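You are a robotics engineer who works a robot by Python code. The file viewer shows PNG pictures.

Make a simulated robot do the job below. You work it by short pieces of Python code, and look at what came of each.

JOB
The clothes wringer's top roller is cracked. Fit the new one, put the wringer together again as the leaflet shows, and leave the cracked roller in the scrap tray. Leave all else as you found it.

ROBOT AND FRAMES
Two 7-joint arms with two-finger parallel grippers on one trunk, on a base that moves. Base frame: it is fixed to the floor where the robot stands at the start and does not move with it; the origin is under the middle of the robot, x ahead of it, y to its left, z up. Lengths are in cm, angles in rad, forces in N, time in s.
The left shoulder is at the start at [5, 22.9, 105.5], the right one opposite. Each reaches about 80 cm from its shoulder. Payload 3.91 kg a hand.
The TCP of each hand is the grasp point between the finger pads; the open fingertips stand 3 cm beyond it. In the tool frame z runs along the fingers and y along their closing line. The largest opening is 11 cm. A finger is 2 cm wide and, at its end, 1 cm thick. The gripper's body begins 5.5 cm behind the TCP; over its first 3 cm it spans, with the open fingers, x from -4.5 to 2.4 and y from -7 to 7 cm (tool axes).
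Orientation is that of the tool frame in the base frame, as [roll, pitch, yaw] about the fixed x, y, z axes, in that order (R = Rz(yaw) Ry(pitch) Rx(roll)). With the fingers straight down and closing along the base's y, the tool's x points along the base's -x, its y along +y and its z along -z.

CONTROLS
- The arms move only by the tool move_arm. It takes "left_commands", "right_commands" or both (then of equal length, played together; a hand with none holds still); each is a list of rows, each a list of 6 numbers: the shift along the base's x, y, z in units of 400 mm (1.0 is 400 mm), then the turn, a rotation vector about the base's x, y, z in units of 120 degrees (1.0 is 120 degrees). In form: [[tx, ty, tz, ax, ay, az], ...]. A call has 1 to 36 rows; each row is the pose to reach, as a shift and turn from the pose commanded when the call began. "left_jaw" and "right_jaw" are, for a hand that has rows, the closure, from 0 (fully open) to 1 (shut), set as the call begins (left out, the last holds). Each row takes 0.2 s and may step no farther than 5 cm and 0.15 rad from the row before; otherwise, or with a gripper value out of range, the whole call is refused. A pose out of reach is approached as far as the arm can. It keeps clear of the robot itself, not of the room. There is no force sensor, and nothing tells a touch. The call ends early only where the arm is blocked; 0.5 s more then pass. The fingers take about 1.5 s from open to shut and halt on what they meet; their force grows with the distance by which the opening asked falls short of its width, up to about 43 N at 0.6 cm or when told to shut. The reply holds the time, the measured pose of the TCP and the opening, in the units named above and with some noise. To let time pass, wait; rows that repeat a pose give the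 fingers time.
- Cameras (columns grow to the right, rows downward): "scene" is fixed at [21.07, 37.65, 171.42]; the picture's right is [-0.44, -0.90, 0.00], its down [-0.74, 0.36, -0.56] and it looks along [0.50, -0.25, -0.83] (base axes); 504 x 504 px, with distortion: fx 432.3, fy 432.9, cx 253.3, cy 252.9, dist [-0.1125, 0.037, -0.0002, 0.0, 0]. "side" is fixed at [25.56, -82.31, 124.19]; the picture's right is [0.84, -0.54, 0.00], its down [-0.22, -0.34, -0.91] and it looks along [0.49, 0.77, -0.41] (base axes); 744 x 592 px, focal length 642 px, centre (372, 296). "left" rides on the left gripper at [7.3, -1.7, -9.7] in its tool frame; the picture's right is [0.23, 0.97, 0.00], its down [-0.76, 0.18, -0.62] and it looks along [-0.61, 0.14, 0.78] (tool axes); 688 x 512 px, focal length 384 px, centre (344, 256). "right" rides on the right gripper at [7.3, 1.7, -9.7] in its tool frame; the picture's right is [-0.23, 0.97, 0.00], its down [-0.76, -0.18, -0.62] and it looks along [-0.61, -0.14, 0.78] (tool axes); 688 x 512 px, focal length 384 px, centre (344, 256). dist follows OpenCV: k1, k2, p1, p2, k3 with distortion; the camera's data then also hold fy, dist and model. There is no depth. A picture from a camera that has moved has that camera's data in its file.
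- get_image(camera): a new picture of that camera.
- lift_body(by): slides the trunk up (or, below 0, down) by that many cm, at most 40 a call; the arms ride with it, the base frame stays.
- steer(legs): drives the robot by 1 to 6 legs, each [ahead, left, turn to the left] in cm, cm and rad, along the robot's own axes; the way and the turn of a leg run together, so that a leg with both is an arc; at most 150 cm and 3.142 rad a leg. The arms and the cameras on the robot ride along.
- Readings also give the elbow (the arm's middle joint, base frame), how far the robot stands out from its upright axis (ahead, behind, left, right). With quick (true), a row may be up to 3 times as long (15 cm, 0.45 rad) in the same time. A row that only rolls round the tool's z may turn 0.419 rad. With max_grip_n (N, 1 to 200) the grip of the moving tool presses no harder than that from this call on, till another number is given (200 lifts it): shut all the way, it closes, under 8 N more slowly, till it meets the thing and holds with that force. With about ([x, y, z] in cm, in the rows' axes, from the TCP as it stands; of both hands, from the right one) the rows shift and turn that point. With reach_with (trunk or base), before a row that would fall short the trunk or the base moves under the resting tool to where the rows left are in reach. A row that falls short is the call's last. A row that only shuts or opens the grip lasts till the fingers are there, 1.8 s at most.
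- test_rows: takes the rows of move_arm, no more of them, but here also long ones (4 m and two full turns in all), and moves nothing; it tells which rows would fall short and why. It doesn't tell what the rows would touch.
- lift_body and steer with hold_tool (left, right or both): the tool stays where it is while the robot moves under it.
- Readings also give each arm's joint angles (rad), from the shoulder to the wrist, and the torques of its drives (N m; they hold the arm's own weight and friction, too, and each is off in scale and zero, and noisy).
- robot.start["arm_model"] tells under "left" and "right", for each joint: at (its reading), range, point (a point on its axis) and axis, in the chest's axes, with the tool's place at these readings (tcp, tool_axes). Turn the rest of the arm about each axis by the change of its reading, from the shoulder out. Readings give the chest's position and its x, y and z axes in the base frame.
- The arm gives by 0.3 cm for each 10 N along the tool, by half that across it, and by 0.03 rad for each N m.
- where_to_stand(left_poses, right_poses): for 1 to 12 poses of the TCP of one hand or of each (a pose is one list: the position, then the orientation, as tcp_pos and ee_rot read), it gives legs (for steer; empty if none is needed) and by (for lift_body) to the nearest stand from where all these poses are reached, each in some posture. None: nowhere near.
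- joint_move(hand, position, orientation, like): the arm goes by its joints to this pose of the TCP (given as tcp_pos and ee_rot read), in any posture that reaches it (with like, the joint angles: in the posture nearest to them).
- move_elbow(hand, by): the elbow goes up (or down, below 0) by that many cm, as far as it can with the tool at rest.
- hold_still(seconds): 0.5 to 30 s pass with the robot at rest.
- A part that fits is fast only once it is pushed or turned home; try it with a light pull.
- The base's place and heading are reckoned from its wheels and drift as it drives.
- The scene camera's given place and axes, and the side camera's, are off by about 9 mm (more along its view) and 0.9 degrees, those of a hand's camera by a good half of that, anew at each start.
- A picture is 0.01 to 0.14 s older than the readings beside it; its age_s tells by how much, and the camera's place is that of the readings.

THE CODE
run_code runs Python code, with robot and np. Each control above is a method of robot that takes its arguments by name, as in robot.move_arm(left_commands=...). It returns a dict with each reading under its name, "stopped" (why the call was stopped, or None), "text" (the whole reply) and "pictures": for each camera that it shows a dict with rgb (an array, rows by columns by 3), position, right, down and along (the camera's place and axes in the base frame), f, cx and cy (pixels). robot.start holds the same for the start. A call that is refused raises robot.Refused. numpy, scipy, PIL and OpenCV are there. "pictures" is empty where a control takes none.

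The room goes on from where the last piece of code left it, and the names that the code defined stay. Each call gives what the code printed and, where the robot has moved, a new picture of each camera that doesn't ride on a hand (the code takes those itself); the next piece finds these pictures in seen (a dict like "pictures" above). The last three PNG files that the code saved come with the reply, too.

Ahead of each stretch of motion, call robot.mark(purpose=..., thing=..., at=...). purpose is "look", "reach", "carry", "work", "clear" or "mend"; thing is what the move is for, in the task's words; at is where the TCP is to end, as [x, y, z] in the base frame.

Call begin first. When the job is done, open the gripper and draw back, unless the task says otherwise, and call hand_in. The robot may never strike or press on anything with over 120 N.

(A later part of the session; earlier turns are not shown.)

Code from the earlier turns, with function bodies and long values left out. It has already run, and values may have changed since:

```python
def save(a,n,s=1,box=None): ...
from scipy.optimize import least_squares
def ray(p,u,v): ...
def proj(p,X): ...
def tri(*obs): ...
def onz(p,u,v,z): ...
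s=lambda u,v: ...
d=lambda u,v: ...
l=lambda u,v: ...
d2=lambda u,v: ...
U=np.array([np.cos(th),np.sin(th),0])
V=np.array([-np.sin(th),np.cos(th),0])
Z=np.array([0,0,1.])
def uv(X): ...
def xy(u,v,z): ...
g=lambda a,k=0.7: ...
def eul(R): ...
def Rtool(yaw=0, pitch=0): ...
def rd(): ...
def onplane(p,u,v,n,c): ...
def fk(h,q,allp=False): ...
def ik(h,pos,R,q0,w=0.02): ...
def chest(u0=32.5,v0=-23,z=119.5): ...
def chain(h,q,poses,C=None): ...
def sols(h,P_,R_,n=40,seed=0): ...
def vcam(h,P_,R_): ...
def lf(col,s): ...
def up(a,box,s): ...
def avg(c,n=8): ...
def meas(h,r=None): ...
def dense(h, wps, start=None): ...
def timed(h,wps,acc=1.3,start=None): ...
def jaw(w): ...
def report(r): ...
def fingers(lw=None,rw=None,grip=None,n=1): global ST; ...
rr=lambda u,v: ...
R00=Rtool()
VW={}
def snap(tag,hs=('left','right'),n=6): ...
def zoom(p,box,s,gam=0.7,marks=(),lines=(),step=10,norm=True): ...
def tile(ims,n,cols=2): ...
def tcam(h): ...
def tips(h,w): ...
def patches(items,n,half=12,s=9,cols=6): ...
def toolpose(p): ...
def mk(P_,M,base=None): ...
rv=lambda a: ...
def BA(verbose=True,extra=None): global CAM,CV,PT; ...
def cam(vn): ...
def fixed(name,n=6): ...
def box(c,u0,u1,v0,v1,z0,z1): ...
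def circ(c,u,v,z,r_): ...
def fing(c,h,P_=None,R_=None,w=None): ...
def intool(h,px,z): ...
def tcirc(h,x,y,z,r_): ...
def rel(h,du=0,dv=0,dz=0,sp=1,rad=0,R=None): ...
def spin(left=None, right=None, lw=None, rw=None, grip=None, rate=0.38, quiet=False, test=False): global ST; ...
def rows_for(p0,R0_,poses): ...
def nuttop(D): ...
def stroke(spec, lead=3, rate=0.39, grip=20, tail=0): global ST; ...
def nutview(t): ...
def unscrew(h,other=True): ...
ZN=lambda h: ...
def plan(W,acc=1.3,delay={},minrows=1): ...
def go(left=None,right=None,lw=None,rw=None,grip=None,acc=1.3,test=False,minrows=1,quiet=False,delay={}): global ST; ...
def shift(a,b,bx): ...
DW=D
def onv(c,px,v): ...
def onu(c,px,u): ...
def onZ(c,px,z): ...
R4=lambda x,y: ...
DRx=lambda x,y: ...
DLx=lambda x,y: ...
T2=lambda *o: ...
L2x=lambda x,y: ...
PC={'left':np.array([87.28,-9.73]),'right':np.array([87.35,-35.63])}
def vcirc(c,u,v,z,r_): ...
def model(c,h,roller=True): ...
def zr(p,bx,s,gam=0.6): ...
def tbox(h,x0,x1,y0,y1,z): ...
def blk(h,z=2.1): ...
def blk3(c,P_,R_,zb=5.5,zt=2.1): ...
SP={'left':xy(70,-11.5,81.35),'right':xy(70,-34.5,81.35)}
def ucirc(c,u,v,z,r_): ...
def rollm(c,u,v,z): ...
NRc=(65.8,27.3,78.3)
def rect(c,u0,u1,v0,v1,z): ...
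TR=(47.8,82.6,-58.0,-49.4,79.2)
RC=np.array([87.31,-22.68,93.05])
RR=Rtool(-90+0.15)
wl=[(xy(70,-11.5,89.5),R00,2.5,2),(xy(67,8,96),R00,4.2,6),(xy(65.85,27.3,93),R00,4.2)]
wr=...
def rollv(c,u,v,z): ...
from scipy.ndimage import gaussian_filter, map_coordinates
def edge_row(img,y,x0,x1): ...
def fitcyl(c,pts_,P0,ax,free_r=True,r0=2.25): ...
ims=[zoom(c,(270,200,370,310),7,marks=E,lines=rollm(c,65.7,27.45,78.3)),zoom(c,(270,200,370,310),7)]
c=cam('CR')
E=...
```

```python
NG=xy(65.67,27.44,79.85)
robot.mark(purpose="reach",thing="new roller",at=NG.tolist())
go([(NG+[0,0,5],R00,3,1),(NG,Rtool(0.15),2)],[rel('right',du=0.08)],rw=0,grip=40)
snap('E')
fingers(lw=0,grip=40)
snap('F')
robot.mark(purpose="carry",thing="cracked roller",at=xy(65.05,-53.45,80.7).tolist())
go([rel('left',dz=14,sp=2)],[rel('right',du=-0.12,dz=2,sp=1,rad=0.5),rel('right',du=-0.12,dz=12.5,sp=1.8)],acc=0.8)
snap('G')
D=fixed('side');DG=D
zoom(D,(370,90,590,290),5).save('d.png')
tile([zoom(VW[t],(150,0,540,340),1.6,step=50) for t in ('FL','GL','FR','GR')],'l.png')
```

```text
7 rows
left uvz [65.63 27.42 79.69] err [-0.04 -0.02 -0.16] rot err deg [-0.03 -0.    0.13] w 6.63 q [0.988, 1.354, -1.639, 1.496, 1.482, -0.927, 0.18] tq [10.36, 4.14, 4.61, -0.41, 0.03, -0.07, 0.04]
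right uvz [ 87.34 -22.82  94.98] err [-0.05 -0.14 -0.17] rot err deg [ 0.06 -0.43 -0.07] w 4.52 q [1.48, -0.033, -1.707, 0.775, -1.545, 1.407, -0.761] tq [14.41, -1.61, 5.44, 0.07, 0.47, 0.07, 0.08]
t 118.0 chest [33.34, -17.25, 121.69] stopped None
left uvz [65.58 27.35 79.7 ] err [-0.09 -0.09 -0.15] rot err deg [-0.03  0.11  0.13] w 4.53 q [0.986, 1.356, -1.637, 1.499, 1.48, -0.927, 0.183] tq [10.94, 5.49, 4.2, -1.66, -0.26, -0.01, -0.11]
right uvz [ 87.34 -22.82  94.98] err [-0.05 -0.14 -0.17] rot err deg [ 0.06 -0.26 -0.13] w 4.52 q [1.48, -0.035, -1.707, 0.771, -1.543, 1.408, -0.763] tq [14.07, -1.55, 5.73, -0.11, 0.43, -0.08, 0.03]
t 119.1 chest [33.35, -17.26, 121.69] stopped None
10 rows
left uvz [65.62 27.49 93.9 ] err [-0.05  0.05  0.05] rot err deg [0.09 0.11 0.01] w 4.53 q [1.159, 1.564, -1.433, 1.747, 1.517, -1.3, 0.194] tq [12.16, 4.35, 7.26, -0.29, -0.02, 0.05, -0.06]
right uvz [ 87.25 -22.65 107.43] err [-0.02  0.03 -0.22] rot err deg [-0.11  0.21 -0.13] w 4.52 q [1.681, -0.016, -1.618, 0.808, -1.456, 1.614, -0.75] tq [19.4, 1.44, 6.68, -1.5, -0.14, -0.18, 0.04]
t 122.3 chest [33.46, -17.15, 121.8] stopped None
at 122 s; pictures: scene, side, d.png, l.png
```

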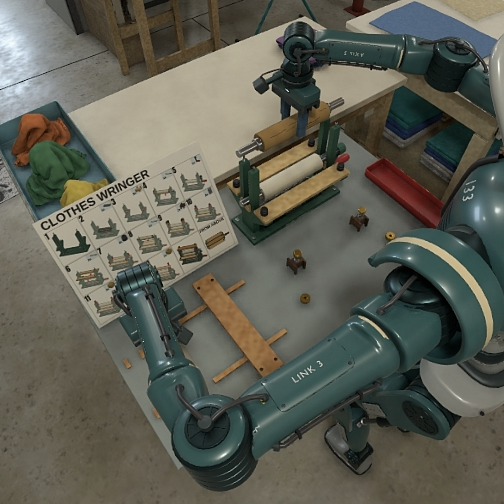

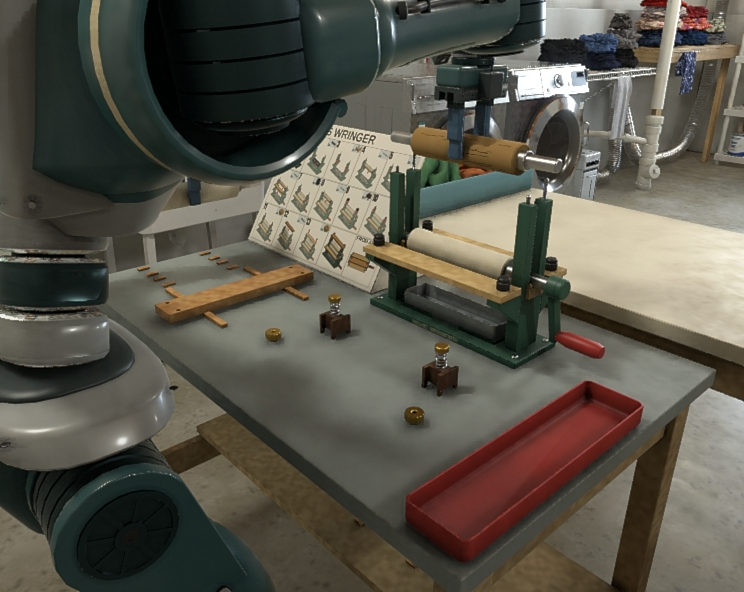

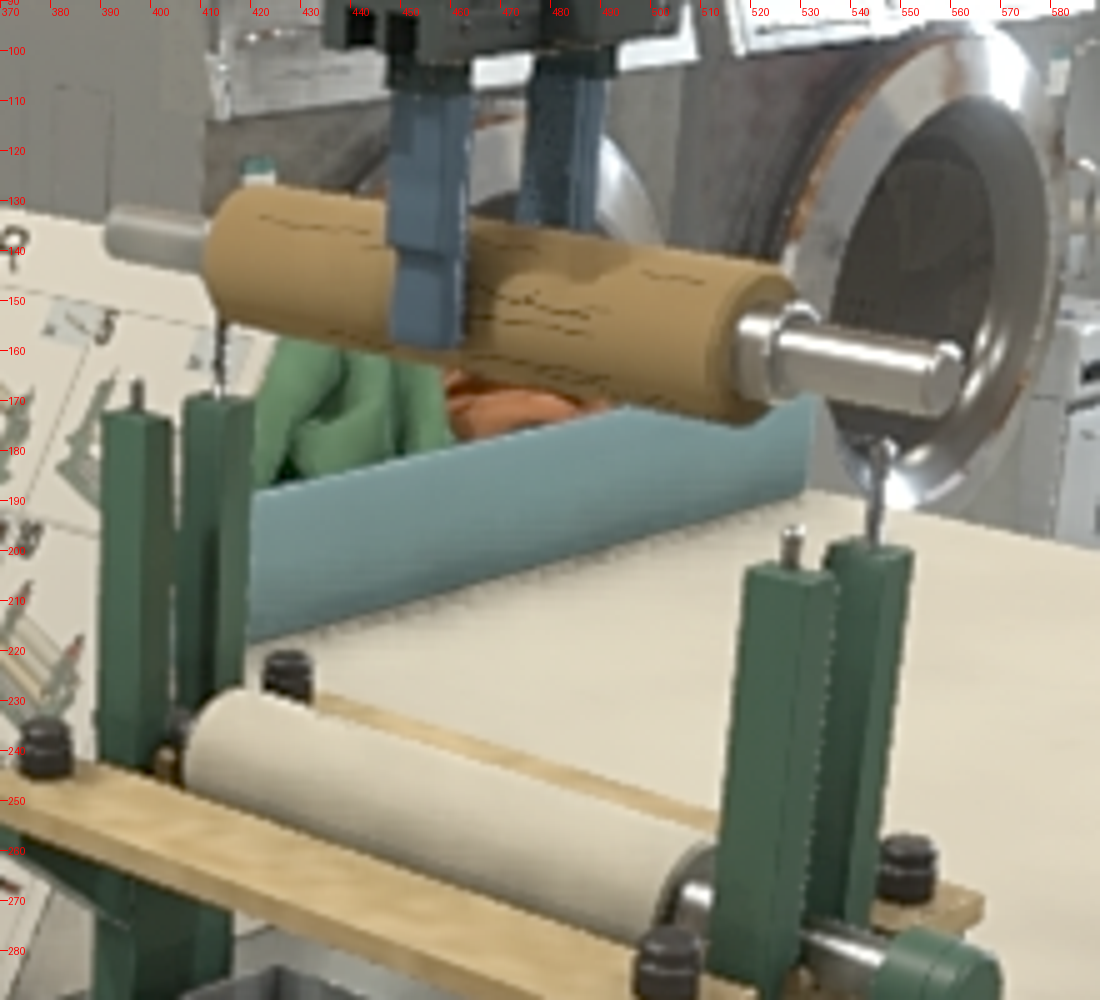

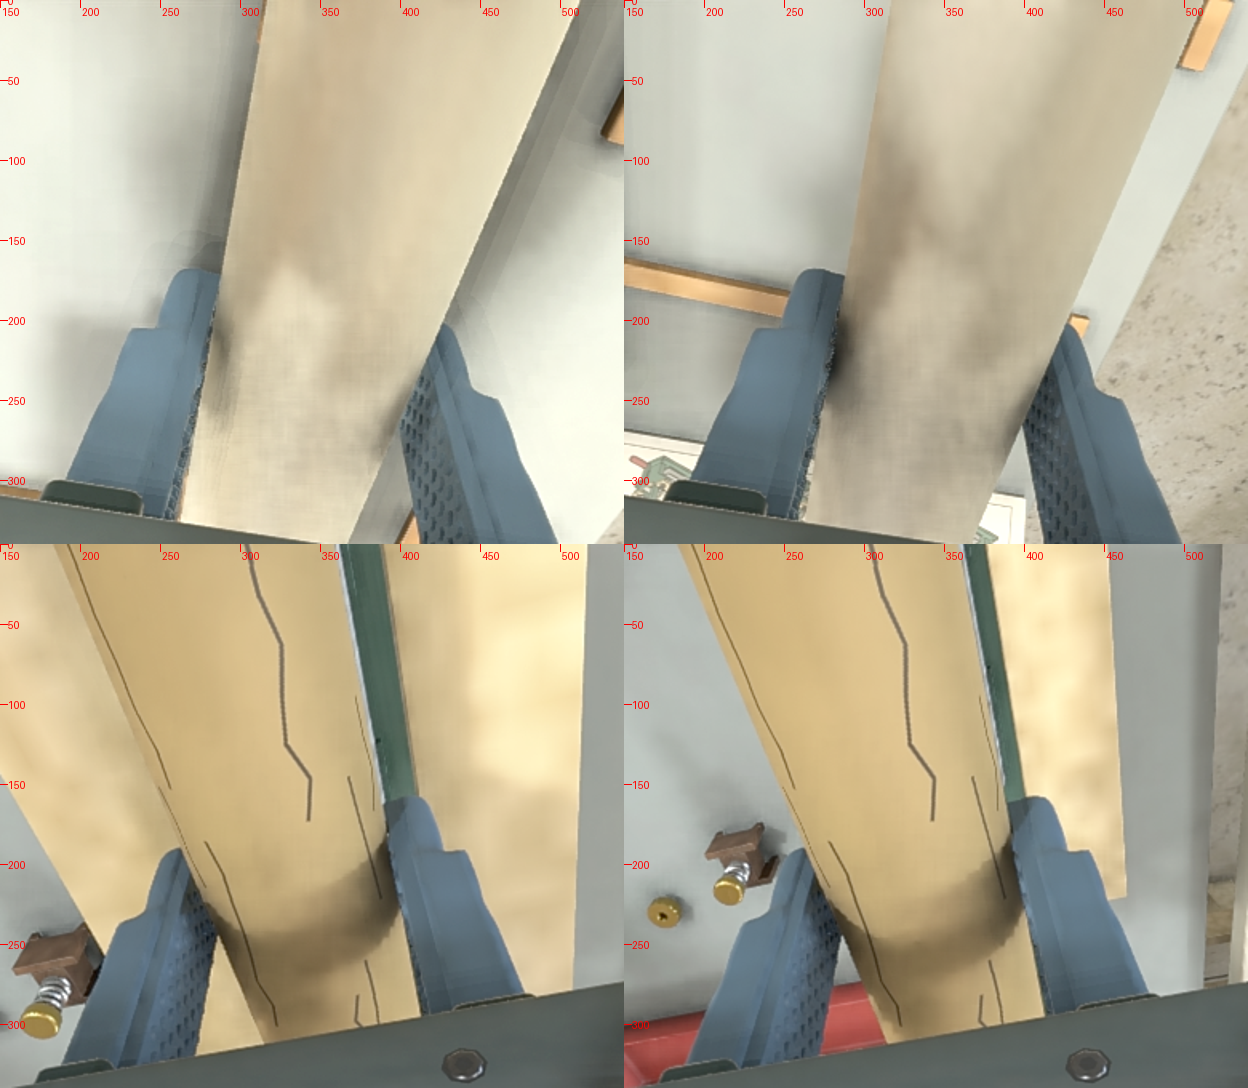

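```python
def fitcyl_tool(h,pts_,r0=2.3):
    c=tcam(h)
    def f(x):
        Pp=np.array([0,x[0],x[1]]); a=np.array([1,x[2],x[3]]); a/=np.linalg.norm(a); res=[]
        for px in pts_:
            o,dd=ray(c,*px); n=np.cross(dd,a); n/=np.linalg.norm(n); res.append(abs((Pp-o)@n)-r0)
        return res
    s=least_squares(f,[0,1.6,0,0],loss='soft_l1',f_scale=0.02); return s.x[:2],np.degrees(s.x[2:]),np.median(np.abs(s.fun))
def ledges(vn,top=(316,505),bot=(289,425),w=12):
    E=[]
    for y in range(6,165,6):
        xl=top[0]+(bot[0]-top[0])*y/165; xr=top[1]+(bot[1]-top[1])*y/200
        E+=[edge_row(VW[vn]['rgb'],y,int(xl)-w,int(xl)+w),edge_row(VW[vn]['rgb'],y,int(xr)-w,int(xr)+w)]
    return E
for vn in ('EL','FL','GL'): print(vn,fitcyl_tool('left',ledges(vn)))
tile([zoom(VW[t],(230,0,540,345),2.4,step=20,marks=ledges(t)) for t in ('FL','GL')],'l.png')
S=fixed('scene'); zoom(S,(60,230,240,470),4.5).save('s.png')
```

```text
EL (array([-0.1 ,  1.55]), array([0.11, 0.04]), np.float64(0.0019900530883749656))
FL (array([-0.  ,  1.52]), array([0.21, 0.37]), np.float64(0.0013158333337301986))
GL (array([0.02, 1.71]), array([-0.03, -1.26]), np.float64(0.004000155880805822))
at 122 s; pictures: l.png, s.png
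```

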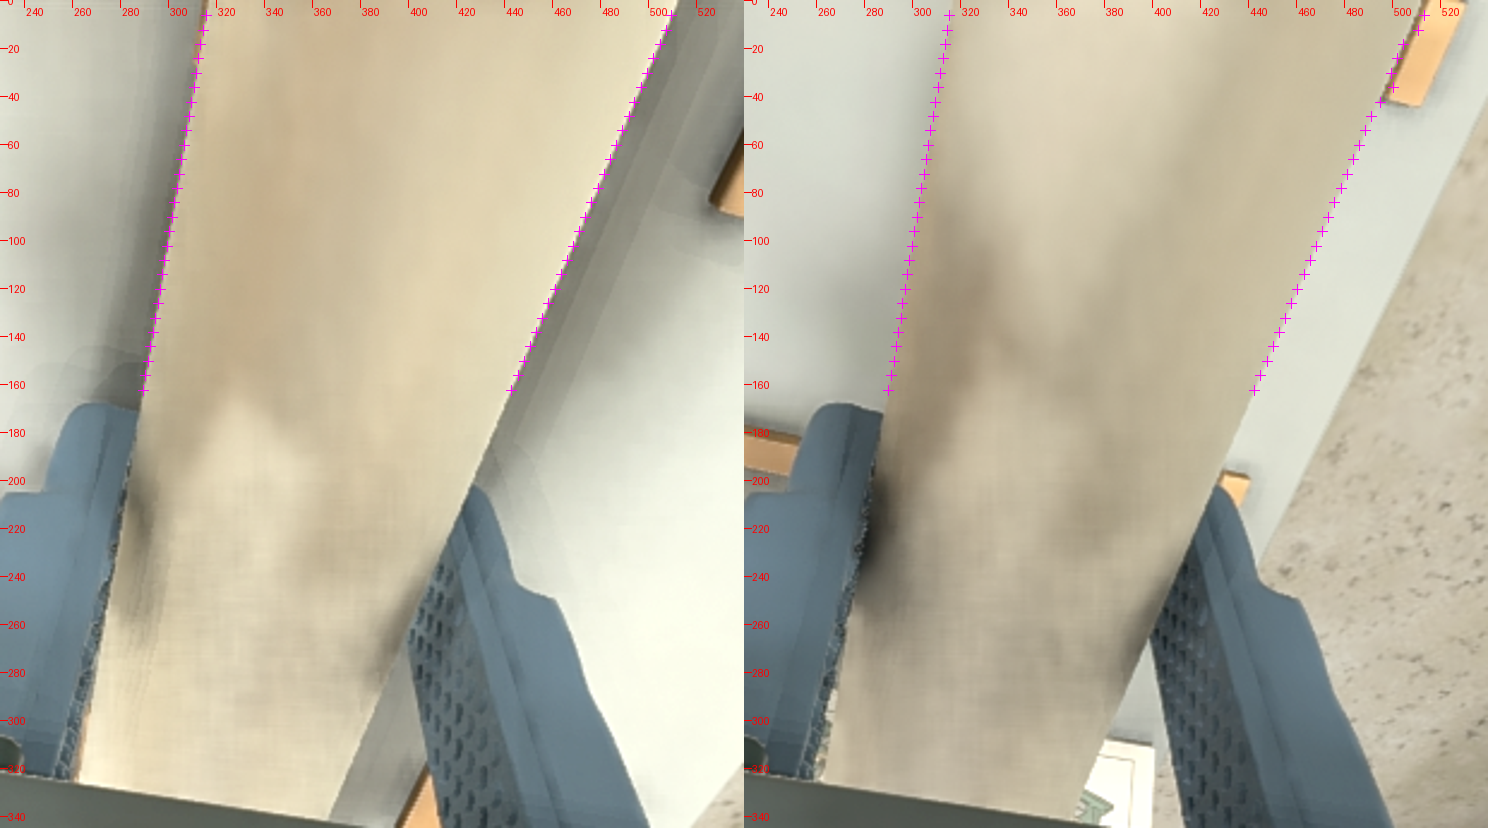

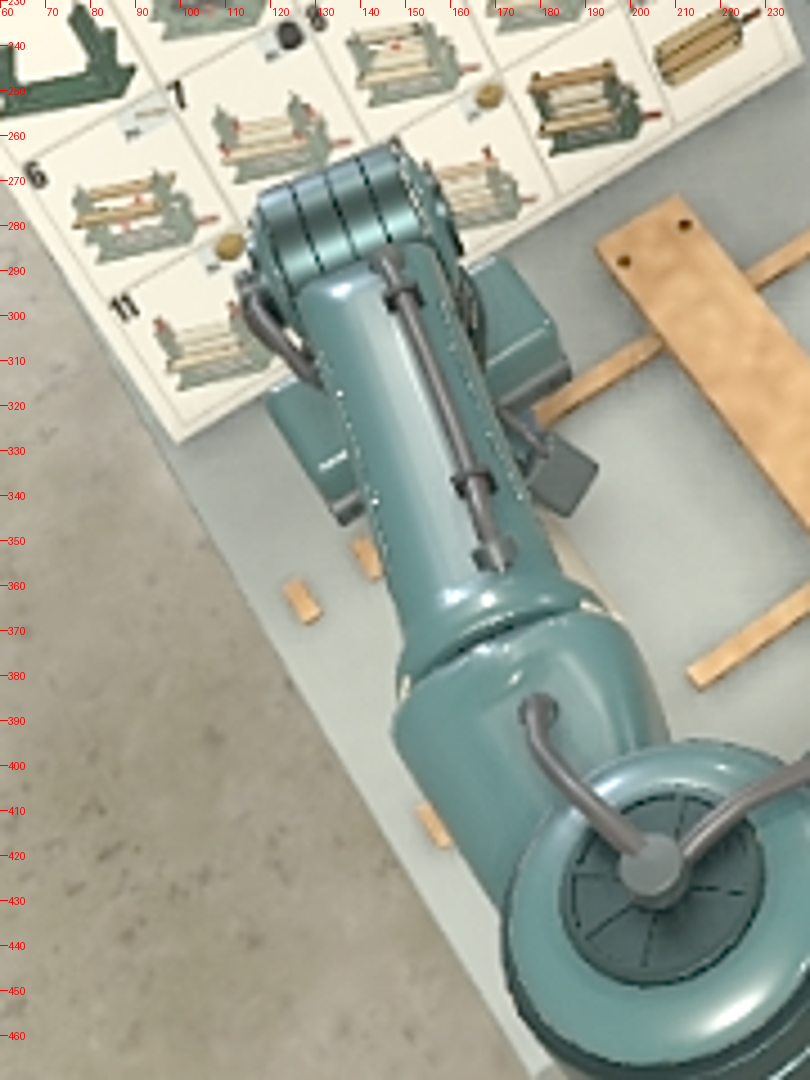

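```python
TC=np.array([65.05,-53.45])
wr=[(xy(77,-33,107.6),Rtool(-72),3.8,6),(xy(TC[0],TC[1]+1,105),Rtool(-8),3.8,7),(xy(TC[0],TC[1],86),R00,3.5)]
RN=Rtool(-90+0.15)
wl=[(xy(66.5,20,107),Rtool(-12),3.6,6),(xy(76,-16,108),Rtool(-80),3.6,6),(xy(RC[0],RC[1],106.9),RN,3)]
PS=go(wl,wr,test=True,acc=1.0)
def rollpts(p,R_,zt):
    xs=np.linspace(-16,16,33); return np.array([uv(p+R_@[x,0,zt]) for x in xs]),np.where(np.abs(xs)<=10,2.3,np.where(np.abs(xs)<=11.2,1.4,1.0))
def dbox(Pp,b): return np.linalg.norm(np.maximum(np.maximum(np.array(b[::2])-Pp,Pp-np.array(b[1::2])),0),axis=1)
OBS=[(84.6,86.1,v-1.05,v+1.05,76,101) for v in (-9.7,-35.6)]+[(88.6,90,v-1.05,v+1.05,76,100) for v in (-9.7,-35.6)]+[(89.05,89.55,v-.25,v+.25,76,103.1) for v in (-9.7,-35.6)]
for (p,R_),(p2,R2_) in zip(PS['left'],PS['right']):
    A,ra=rollpts(p,R_,1.5);B,rb=rollpts(p2,R2_,2.0)
    lfd=((84.6+0.63*(A[:,2]-76.4)-A[:,0])*0.85-ra)[A[:,1]>-6]
    print(uv(p),uv(p2),'posts %.1f %.1f'%(min((dbox(A,b)-ra).min() for b in OBS),min((dbox(B,b)-rb).min() for b in OBS)),'between %.1f'%np.linalg.norm(A[:,None]-B[None],axis=2).min(),'leaflet %.1f'%(lfd.min() if len(lfd) else 99),'near end',B[-1])
```

```text
22 rows every row is in reach
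[65.7  27.15 94.36] [ 86.88 -23.07 107.65] posts 34.5 1.7 between 36.8 leaflet 10.3 near end [ 86.65  -7.07 105.65]
[65.79 26.38 95.73] [ 85.84 -24.11 107.64] posts 33.6 1.6 between 36.1 leaflet 10.9 near end [ 85.11  -8.13 105.64]
[65.93 25.11 97.97] [ 84.14 -25.82 107.63] posts 31.9 2.3 between 35.2 leaflet 12.0 near end [ 82.59  -9.9  105.63]
[ 66.12  23.41 100.98] [ 81.79 -28.18 107.62] posts 29.4 2.5 between 34.7 leaflet 13.6 near end [ 79.11 -12.41 105.62]
[ 66.39  21.41 103.95] [ 79.26 -30.84 107.57] posts 26.5 3.6 between 34.9 leaflet 15.0 near end [ 75.2  -15.36 105.57]
[ 66.95  18.62 106.11] [ 77.07 -33.47 107.41] posts 22.6 5.1 between 34.8 leaflet 16.0 near end [ 71.33 -18.54 105.41]
[ 67.74  15.3  107.08] [ 75.4  -35.75 107.2 ] posts 17.9 6.5 between 34.3 leaflet 16.2 near end [ 68.04 -21.54 105.2 ]
[ 68.61  11.99 107.22] [ 74.06 -37.79 106.96] posts 13.3 7.9 between 34.1 leaflet 16.2 near end [ 65.16 -24.49 104.96]
[ 69.49   8.68 107.31] [ 72.86 -39.73 106.7 ] posts 9.0 9.3 between 34.1 leaflet 16.2 near end [ 62.55 -27.5  104.7 ]
[ 70.36   5.38 107.41] [ 71.67 -41.67 106.44] posts 5.5 10.7 between 34.4 leaflet 16.4 near end [ 60.06 -30.66 104.44]
[ 71.23   2.07 107.5 ] [ 70.48 -43.61 106.18] posts 4.5 12.1 between 34.5 leaflet 19.0 near end [ 57.72 -33.95 104.18]
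[ 72.11  -1.24 107.59] [ 69.29 -45.54 105.92] posts 5.5 13.4 between 33.8 leaflet 21.1 near end [ 55.54 -37.37 103.92]
[ 72.98  -4.55 107.68] [ 68.11 -47.47 105.62] posts 6.2 14.6 between 32.3 leaflet 23.1 near end [ 53.54 -40.87 103.62]
[ 73.85  -7.86 107.77] [ 66.97 -49.35 104.9 ] posts 7.7 15.6 between 30.2 leaflet 23.9 near end [ 51.76 -44.38 102.9 ]
[ 74.76 -11.16 107.86] [ 65.92 -51.13 103.37] posts 8.6 16.5 between 27.7 leaflet 23.8 near end [ 50.27 -47.83 101.37]
[ 76.2  -14.29 107.86] [ 65.18 -52.49 100.41] posts 7.5 17.1 between 25.5 leaflet 22.7 near end [ 49.29 -50.61  98.41]
[ 78.25 -16.83 107.75] [ 65.05 -52.87  97.04] posts 5.8 16.9 between 24.2 leaflet 21.4 near end [ 49.1  -51.57  95.04]
[ 80.68 -18.75 107.54] [ 65.05 -53.05  93.66] posts 4.5 16.7 between 24.1 leaflet 19.4 near end [ 49.08 -52.15  91.66]
[ 83.25 -20.28 107.3 ] [ 65.05 -53.22  90.42] posts 2.9 16.5 between 24.9 leaflet 16.7 near end [ 49.06 -52.7   88.42]
[ 85.46 -21.59 107.08] [ 65.05 -53.34  88.02] posts 2.4 16.3 between 25.7 leaflet 14.3 near end [ 49.05 -53.11  86.02]
[ 86.81 -22.38 106.95] [ 65.05 -53.42  86.55] posts 1.8 16.2 between 26.5 leaflet 99.0 near end [ 49.05 -53.36  84.55]
[ 87.31 -22.68 106.9 ] [ 65.05 -53.45  86.  ] posts 1.6 16.2 between 26.8 leaflet 99.0 near end [ 49.05 -53.45  84.  ]
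at 122 s; pictures: scene, side
```

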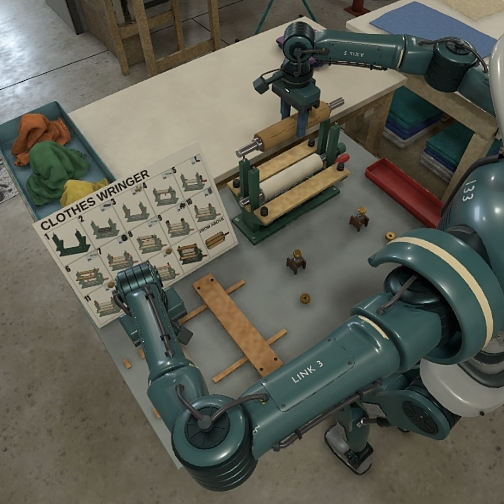

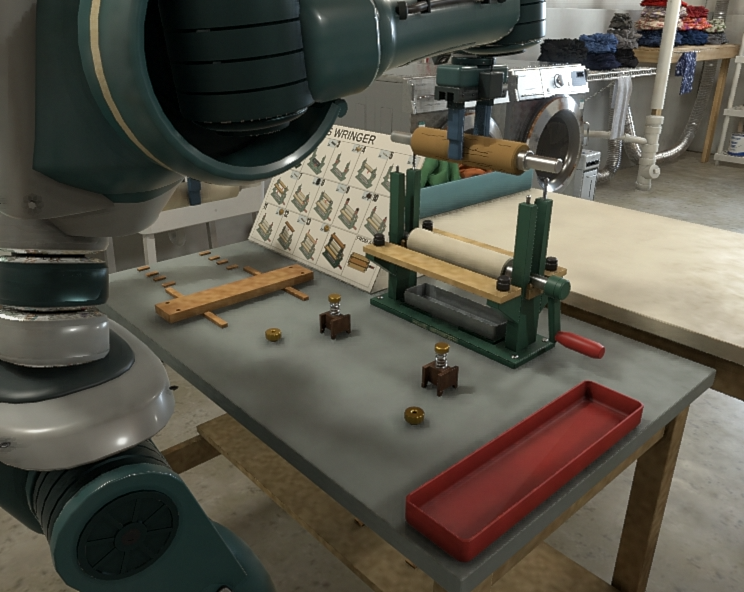

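```python
robot.mark(purpose="carry",thing="cracked roller to the scrap tray, new roller to the wringer",at=xy(TC[0],TC[1],86).tolist())
go(wl,wr,acc=1.0)
snap('H')
D=fixed('side');DH=D;S=fixed('scene');SH=S
TR=(47.7,82.4,-57.7,-49.2,78.75)
zoom(D,(370,330,680,592),3.6,lines=rect(D,*TR)+rollm(D,TC[0],TC[1],84)).save('d.png')
c=cam('HR'); zoom(c,(100,0,560,340),2.4,lines=rect(c,*TR),step=20).save('r.png')
zoom(S,(220,70,380,240),6,lines=rollv(S,RC[0],RC[1],105.4)).save('s.png')
```

```text
22 rows
left uvz [ 87.11 -22.84 106.95] err [-0.2  -0.16  0.05] rot err deg [-0.11  0.09 -0.24] w 4.53 q [1.56, 0.003, -1.367, 0.852, 1.431, -1.716, -0.733] tq [30.36, 0.11, 5.68, 1.02, -0.01, 0.04, -0.01]
right uvz [ 65.18 -53.33  85.98] err [ 0.13  0.12 -0.02] rot err deg [-0.09  0.34 -0.18] w 4.52 q [1.299, 1.19, -1.843, 2.03, -1.913, 1.159, -2.215] tq [9.13, 1.81, 7.92, 1.54, -0.18, 0.09, 0.09]
t 127.9 chest [33.27, -17.37, 121.84] stopped None
at 128 s; pictures: scene, side, d.png, r.png, s.png
```

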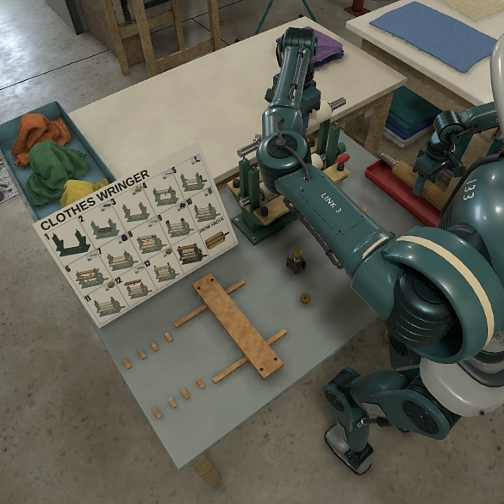

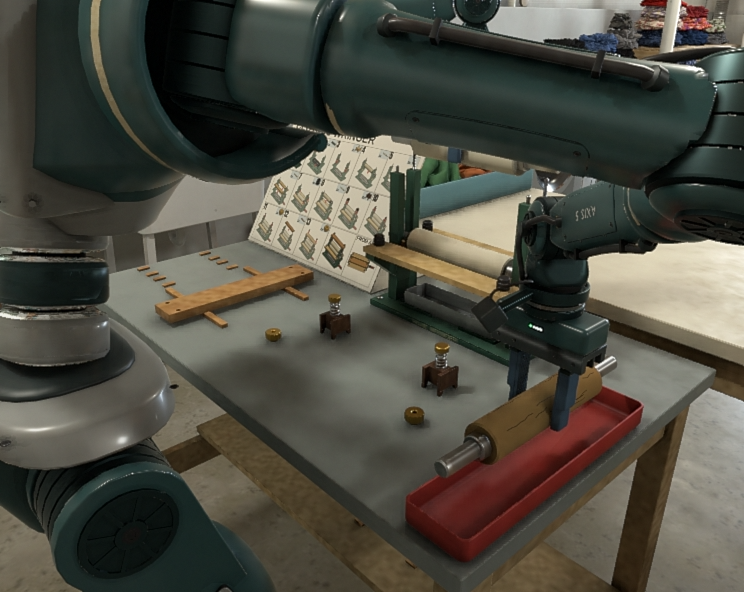

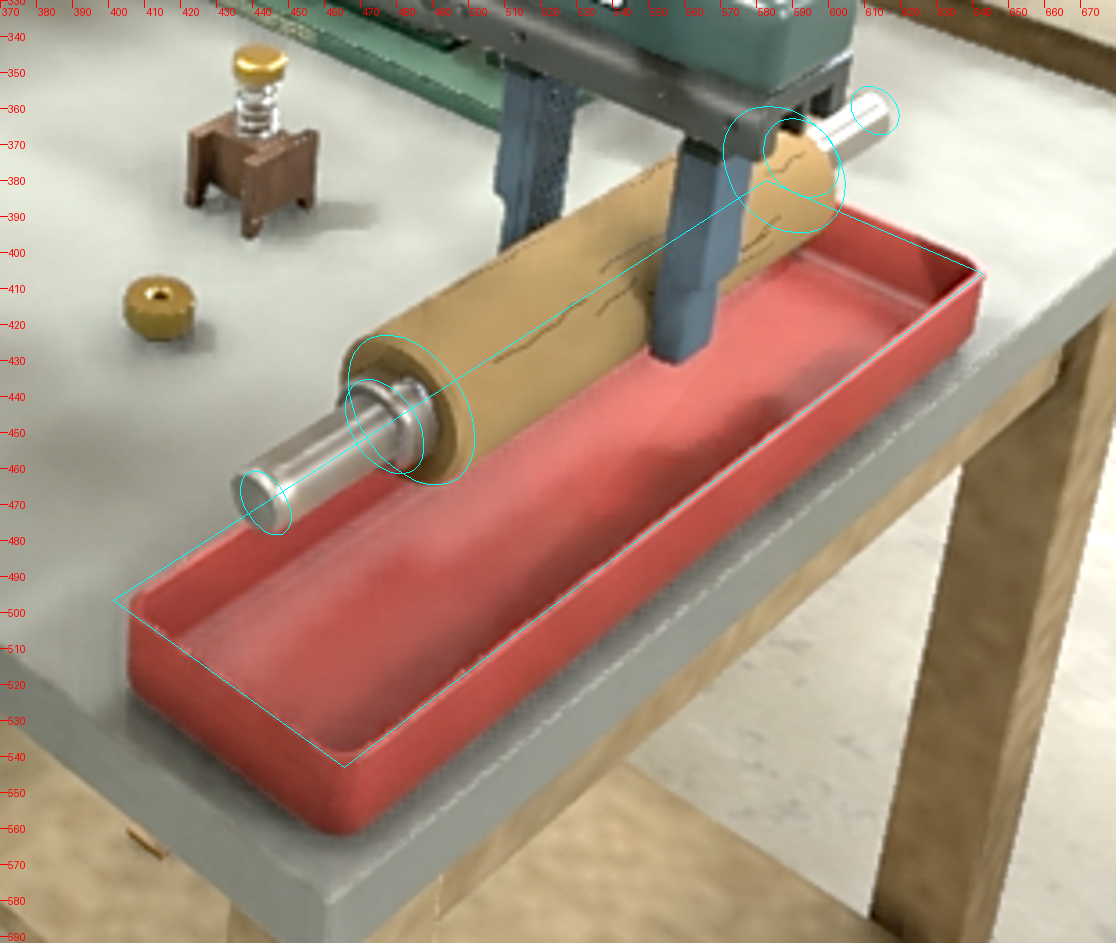

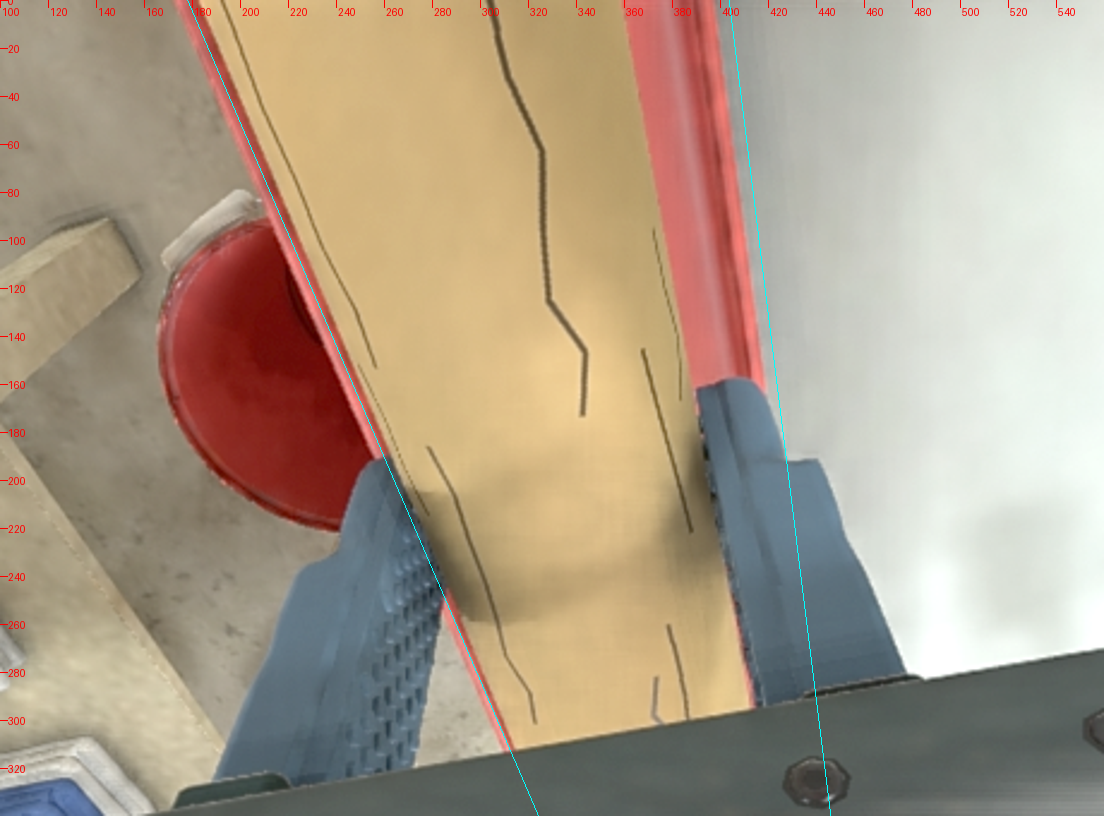

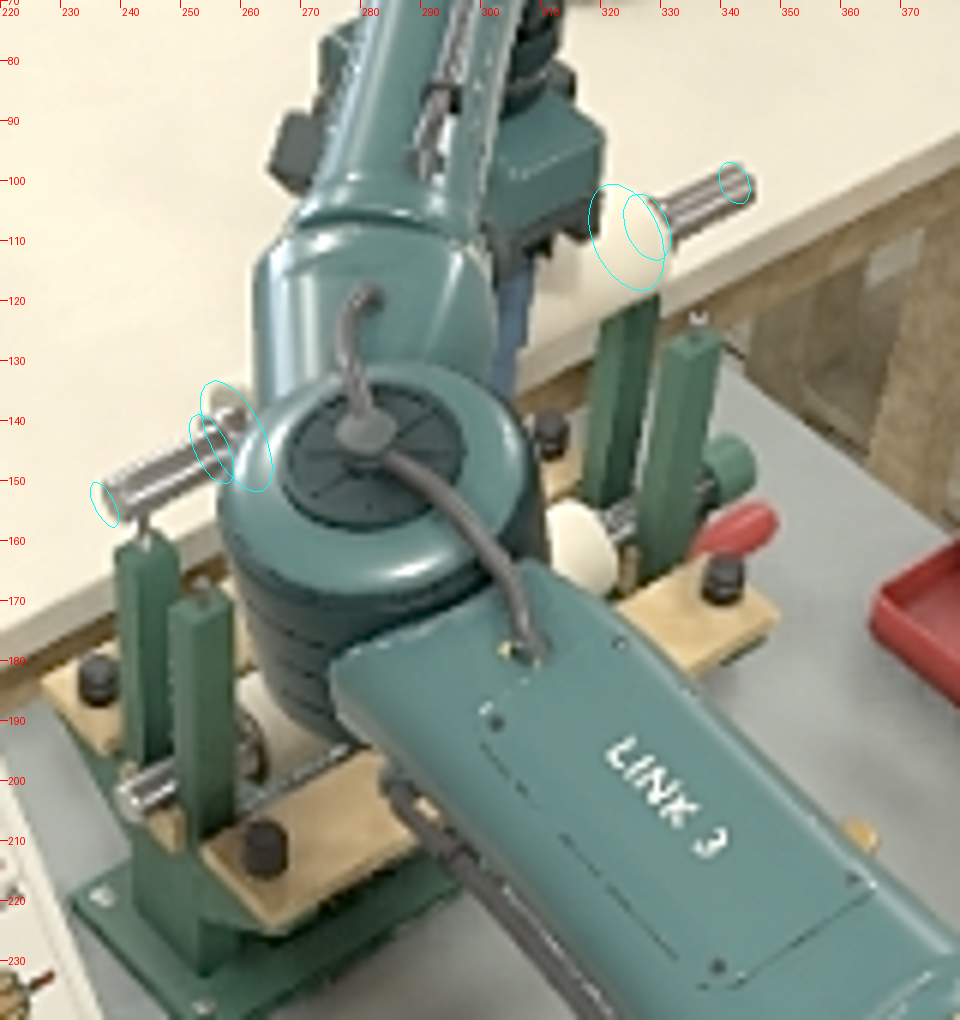

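```python
TP_=xy(65.05,-53.65,80.58)
robot.mark(purpose="carry",thing="cracked roller",at=TP_.tolist())
go(None,[(TP_+[0,0,3],R00,1.8,1),(TP_+[0,0,0.9],R00,1.8),(TP_,R00,0.5)],acc=0.9)
D=fixed('side'); zoom(D,(390,370,660,580),4).save('d.png')
snap('I',('right',))
```

```text
6 rows
left uvz [ 87.08 -22.77 107.09] err [-0.23 -0.09  0.19] rot err deg [-0.23  0.09 -0.24] w 4.53 q [1.562, 0.003, -1.367, 0.852, 1.431, -1.716, -0.735] tq [29.46, -0.14, 5.66, 1.17, 0.02, 0.13, 0.03]
right uvz [ 65.01 -53.61  80.66] err [-0.04  0.04  0.08] rot err deg [-0.09  0.11 -0.07] w 4.52 q [1.189, 1.121, -1.874, 1.911, -1.993, 1.038, -2.206] tq [8.19, 3.89, 6.96, 1.8, -0.48, -0.15, 0.01]
t 129.4 chest [33.22, -17.34, 121.86] stopped None
at 129 s; pictures: scene, side, d.png
```

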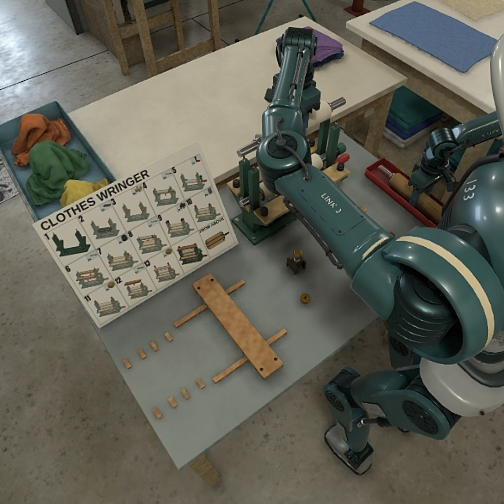

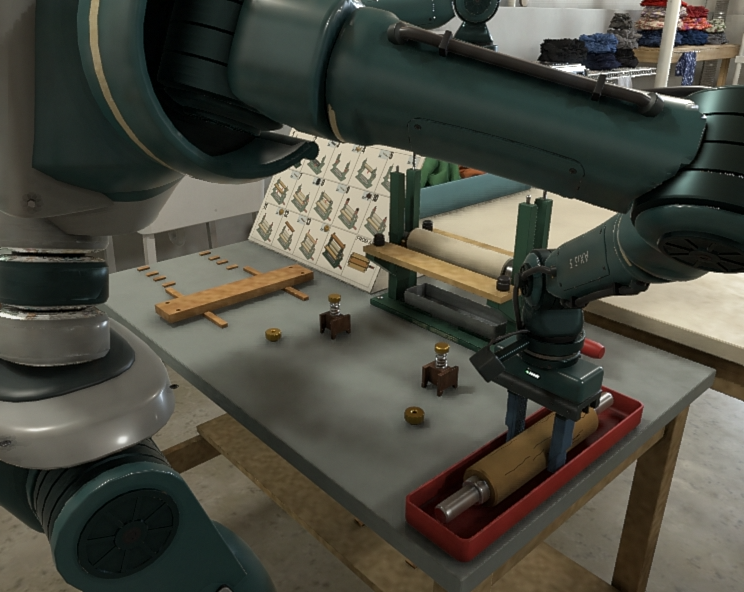

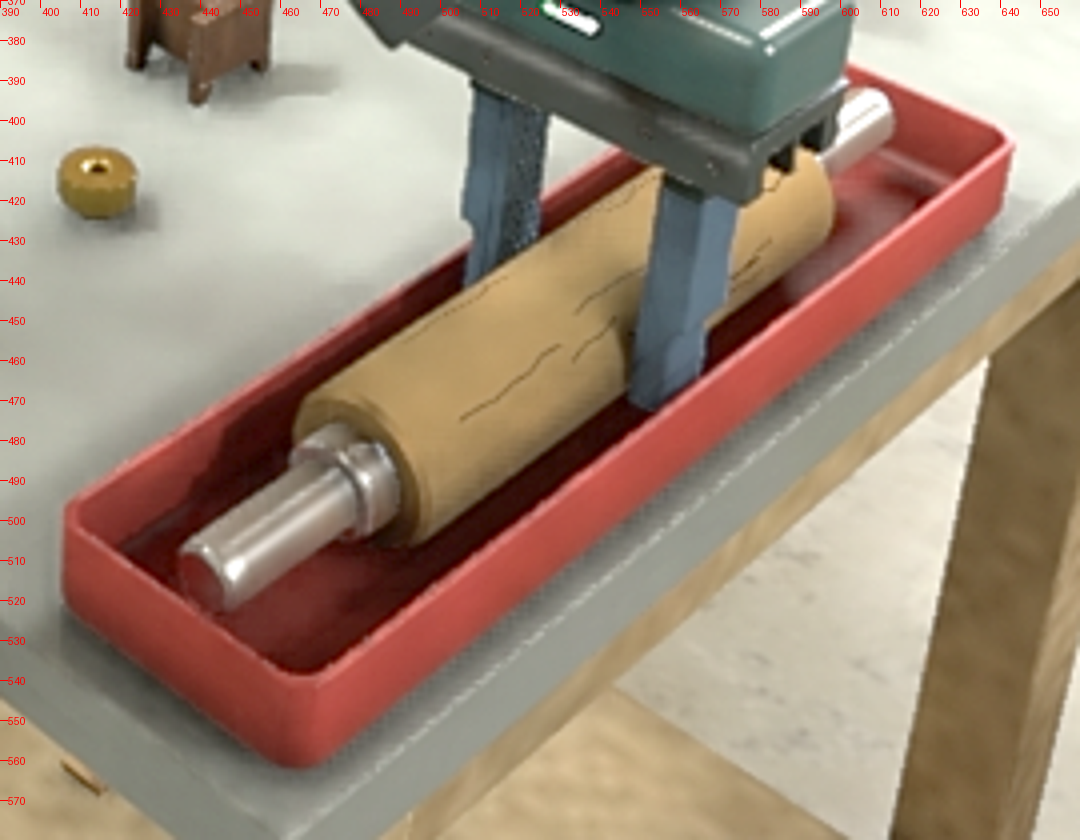

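```python
robot.mark(purpose="clear",thing="cracked roller",at=xy(72,-40,104).tolist())
fingers(rw=5.4)
RLK=Rtool(0,20)
go(None,[(TP_+[0,0,7],R00,2.2,2),(xy(72,-40,104),RLK,4)])
snap('J')
D=fixed('side',10);DJ=D
def pairD(A,B,bx,s,n): tile([zoom(A,bx,s),zoom(B,bx,s)],n)
tile([zoom(DG,(500,130,575,215),7),zoom(DJ,(500,130,575,215),7),zoom(DG,(380,110,455,185),7),zoom(DJ,(380,110,455,185),7)],'d.png')
c=cam('JL'); print(uv(c['tool'][0]), fitcyl_tool('left',ledges('JL',w=6)))
save(VW['JR']['rgb'],'r.png',1.5)
```

```text
left uvz [ 87.09 -22.78 107.05] err [-0.22 -0.1   0.15] rot err deg [-0.23  0.09 -0.24] w 4.53 q [1.56, 0.003, -1.367, 0.852, 1.431, -1.716, -0.735] tq [30.13, -0.48, 5.64, 0.85, 0.0, -0.01, 0.0]
right uvz [ 65.08 -53.64  80.51] err [ 0.03  0.01 -0.07] rot err deg [-0.03  0.11 -0.07] w 5.44 q [1.185, 1.121, -1.874, 1.908, -1.993, 1.033, -2.208] tq [7.31, 3.11, 5.28, 1.31, -0.17, -0.11, 0.1]
t 130.0 chest [33.23, -17.34, 121.85] stopped None
11 rows
left uvz [ 87.08 -22.78 107.08] err [-0.23 -0.1   0.18] rot err deg [-0.23  0.09 -0.24] w 4.53 q [1.567, 0.007, -1.391, 0.852, 1.45, -1.702, -0.733] tq [30.28, 0.15, 5.61, 0.82, -0.02, 0.04, -0.02]
right uvz [ 72.02 -40.07 103.82] err [ 0.02 -0.07 -0.18] rot err deg [-0.02  0.18  0.04] w 5.44 q [1.593, 0.881, -1.607, 2.194, -1.908, 1.461, -1.808] tq [9.38, 0.47, 6.24, -0.6, -0.53, -0.17, 0.01]
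t 133.2 chest [33.32, -17.18, 122.27] stopped None
[ 87.06 -22.76 107.03] (array([-0.02,  0.99]), array([0.29, 6.54]), np.float64(0.021443093624652354))
at 133 s; pictures: scene, side, d.png, r.png
```

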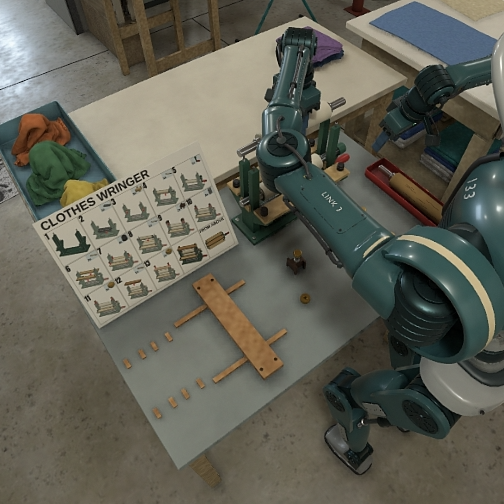

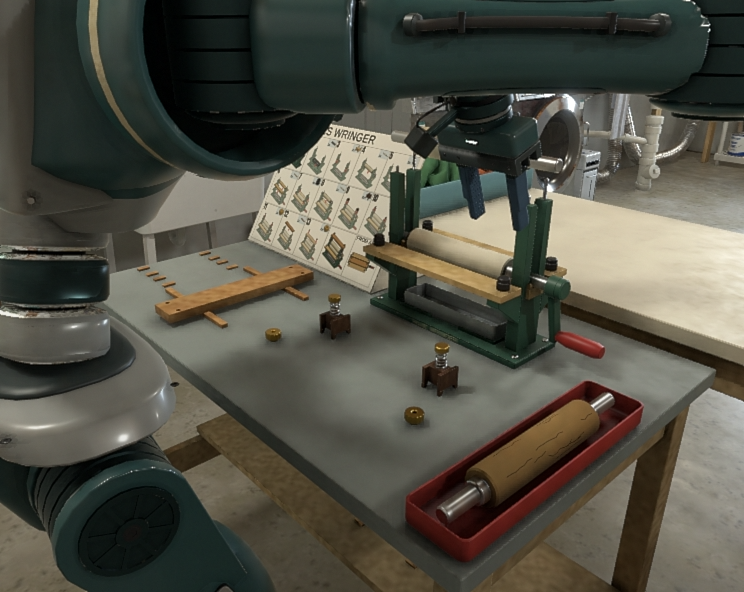

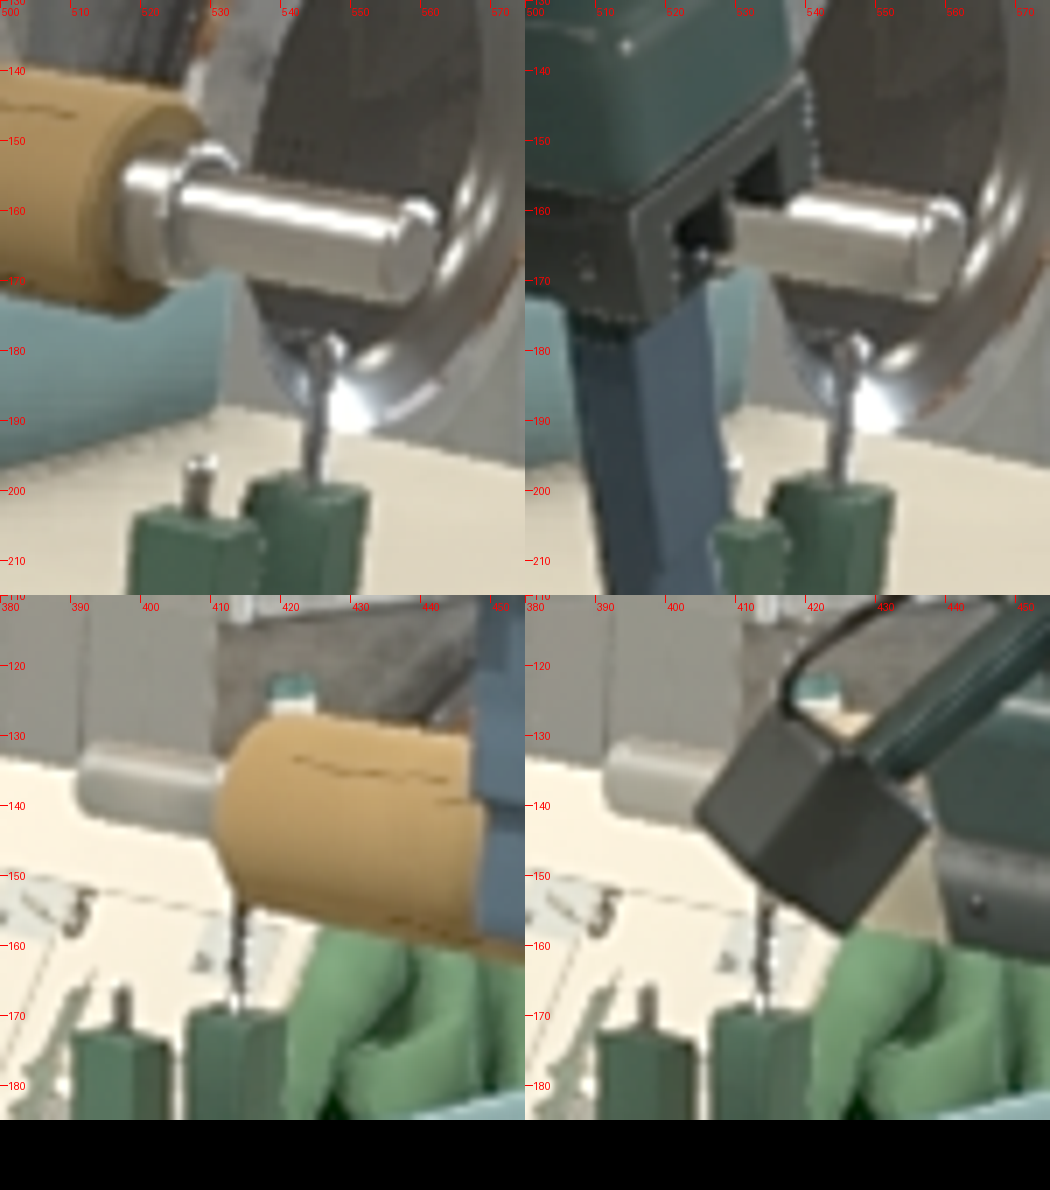

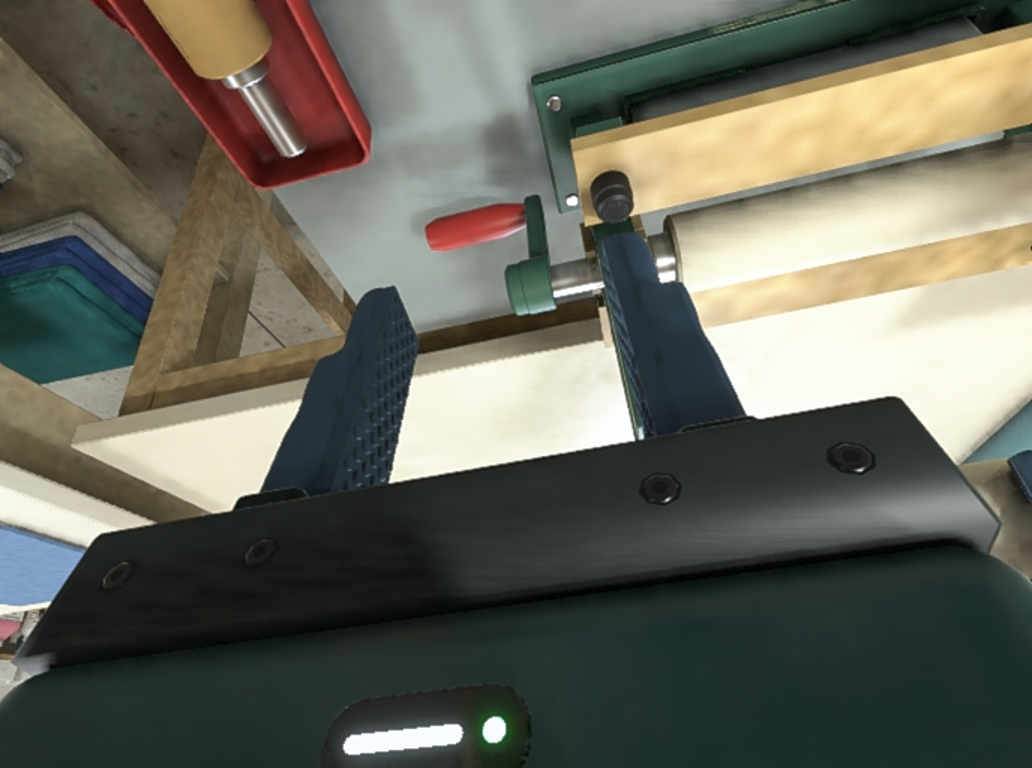

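```python
robot.mark(purpose="carry",thing="new roller",at=xy(RC[0],RC[1],94.6).tolist())
go([(xy(RC[0]+0.08,RC[1]+0.02,103.5),RN,1.5,1),(xy(RC[0]+0.08,RC[1]+0.02,94.95),RN,1.3)],[(xy(70.5,-33.8,103),RLK,2)],acc=0.8)
snap('K')
c=cam('KR'); px=proj(c,xy(87.3,-34,92)).astype(int)
PC2=PC
def postm(c,h):
    u,v=PC[h]; return box(c,u-2.7,u-1.3,v-1.05,v+1.05,88,100)
def rollv(c,u,v,z):
    L=[]
    for s_ in (-1,1): L+=vcirc(c,u,v+s_*9.95,z,2.3)+vcirc(c,u,v+s_*11.1,z,1.4)+vcirc(c,u,v+s_*16.0,z,1.0)
    return L
bx=(px[0]-60,px[1]-70,px[0]+50,px[1]+60)
tile([zoom(c,bx,6.5),zoom(c,bx,6.5,lines=postm(c,'right')+rollv(c,87.3,-22.68,93.4)+rollv(c,87.3,-22.68,88.5))],'r.png')
D=fixed('side',10)
tile([zoom(DW,(490,215,565,290),7),zoom(D,(490,215,565,290),7),zoom(DW,(380,180,455,255),7),zoom(D,(380,180,455,255),7)],'d.png')
```

```text
11 rows
left uvz [ 87.5  -22.77  95.09] err [ 0.11 -0.11  0.14] rot err deg [-0.    0.15  0.22] w 4.53 q [1.384, -0.023, -1.473, 0.771, 1.37, -1.51, -0.775] tq [30.14, -0.33, 5.56, 1.12, -0.22, 0.6, -0.26]
right uvz [ 70.54 -34.06 102.78] err [ 0.04 -0.26 -0.22] rot err deg [-0.02  0.18  0.04] w 5.44 q [1.593, 0.675, -1.639, 2.182, -1.934, 1.497, -1.616] tq [9.51, 0.36, 6.31, -0.73, -0.47, -0.18, -0.01]
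t 135.7 chest [33.34, -17.08, 121.92] stopped None
at 136 s; pictures: scene, side, r.png, d.png
```

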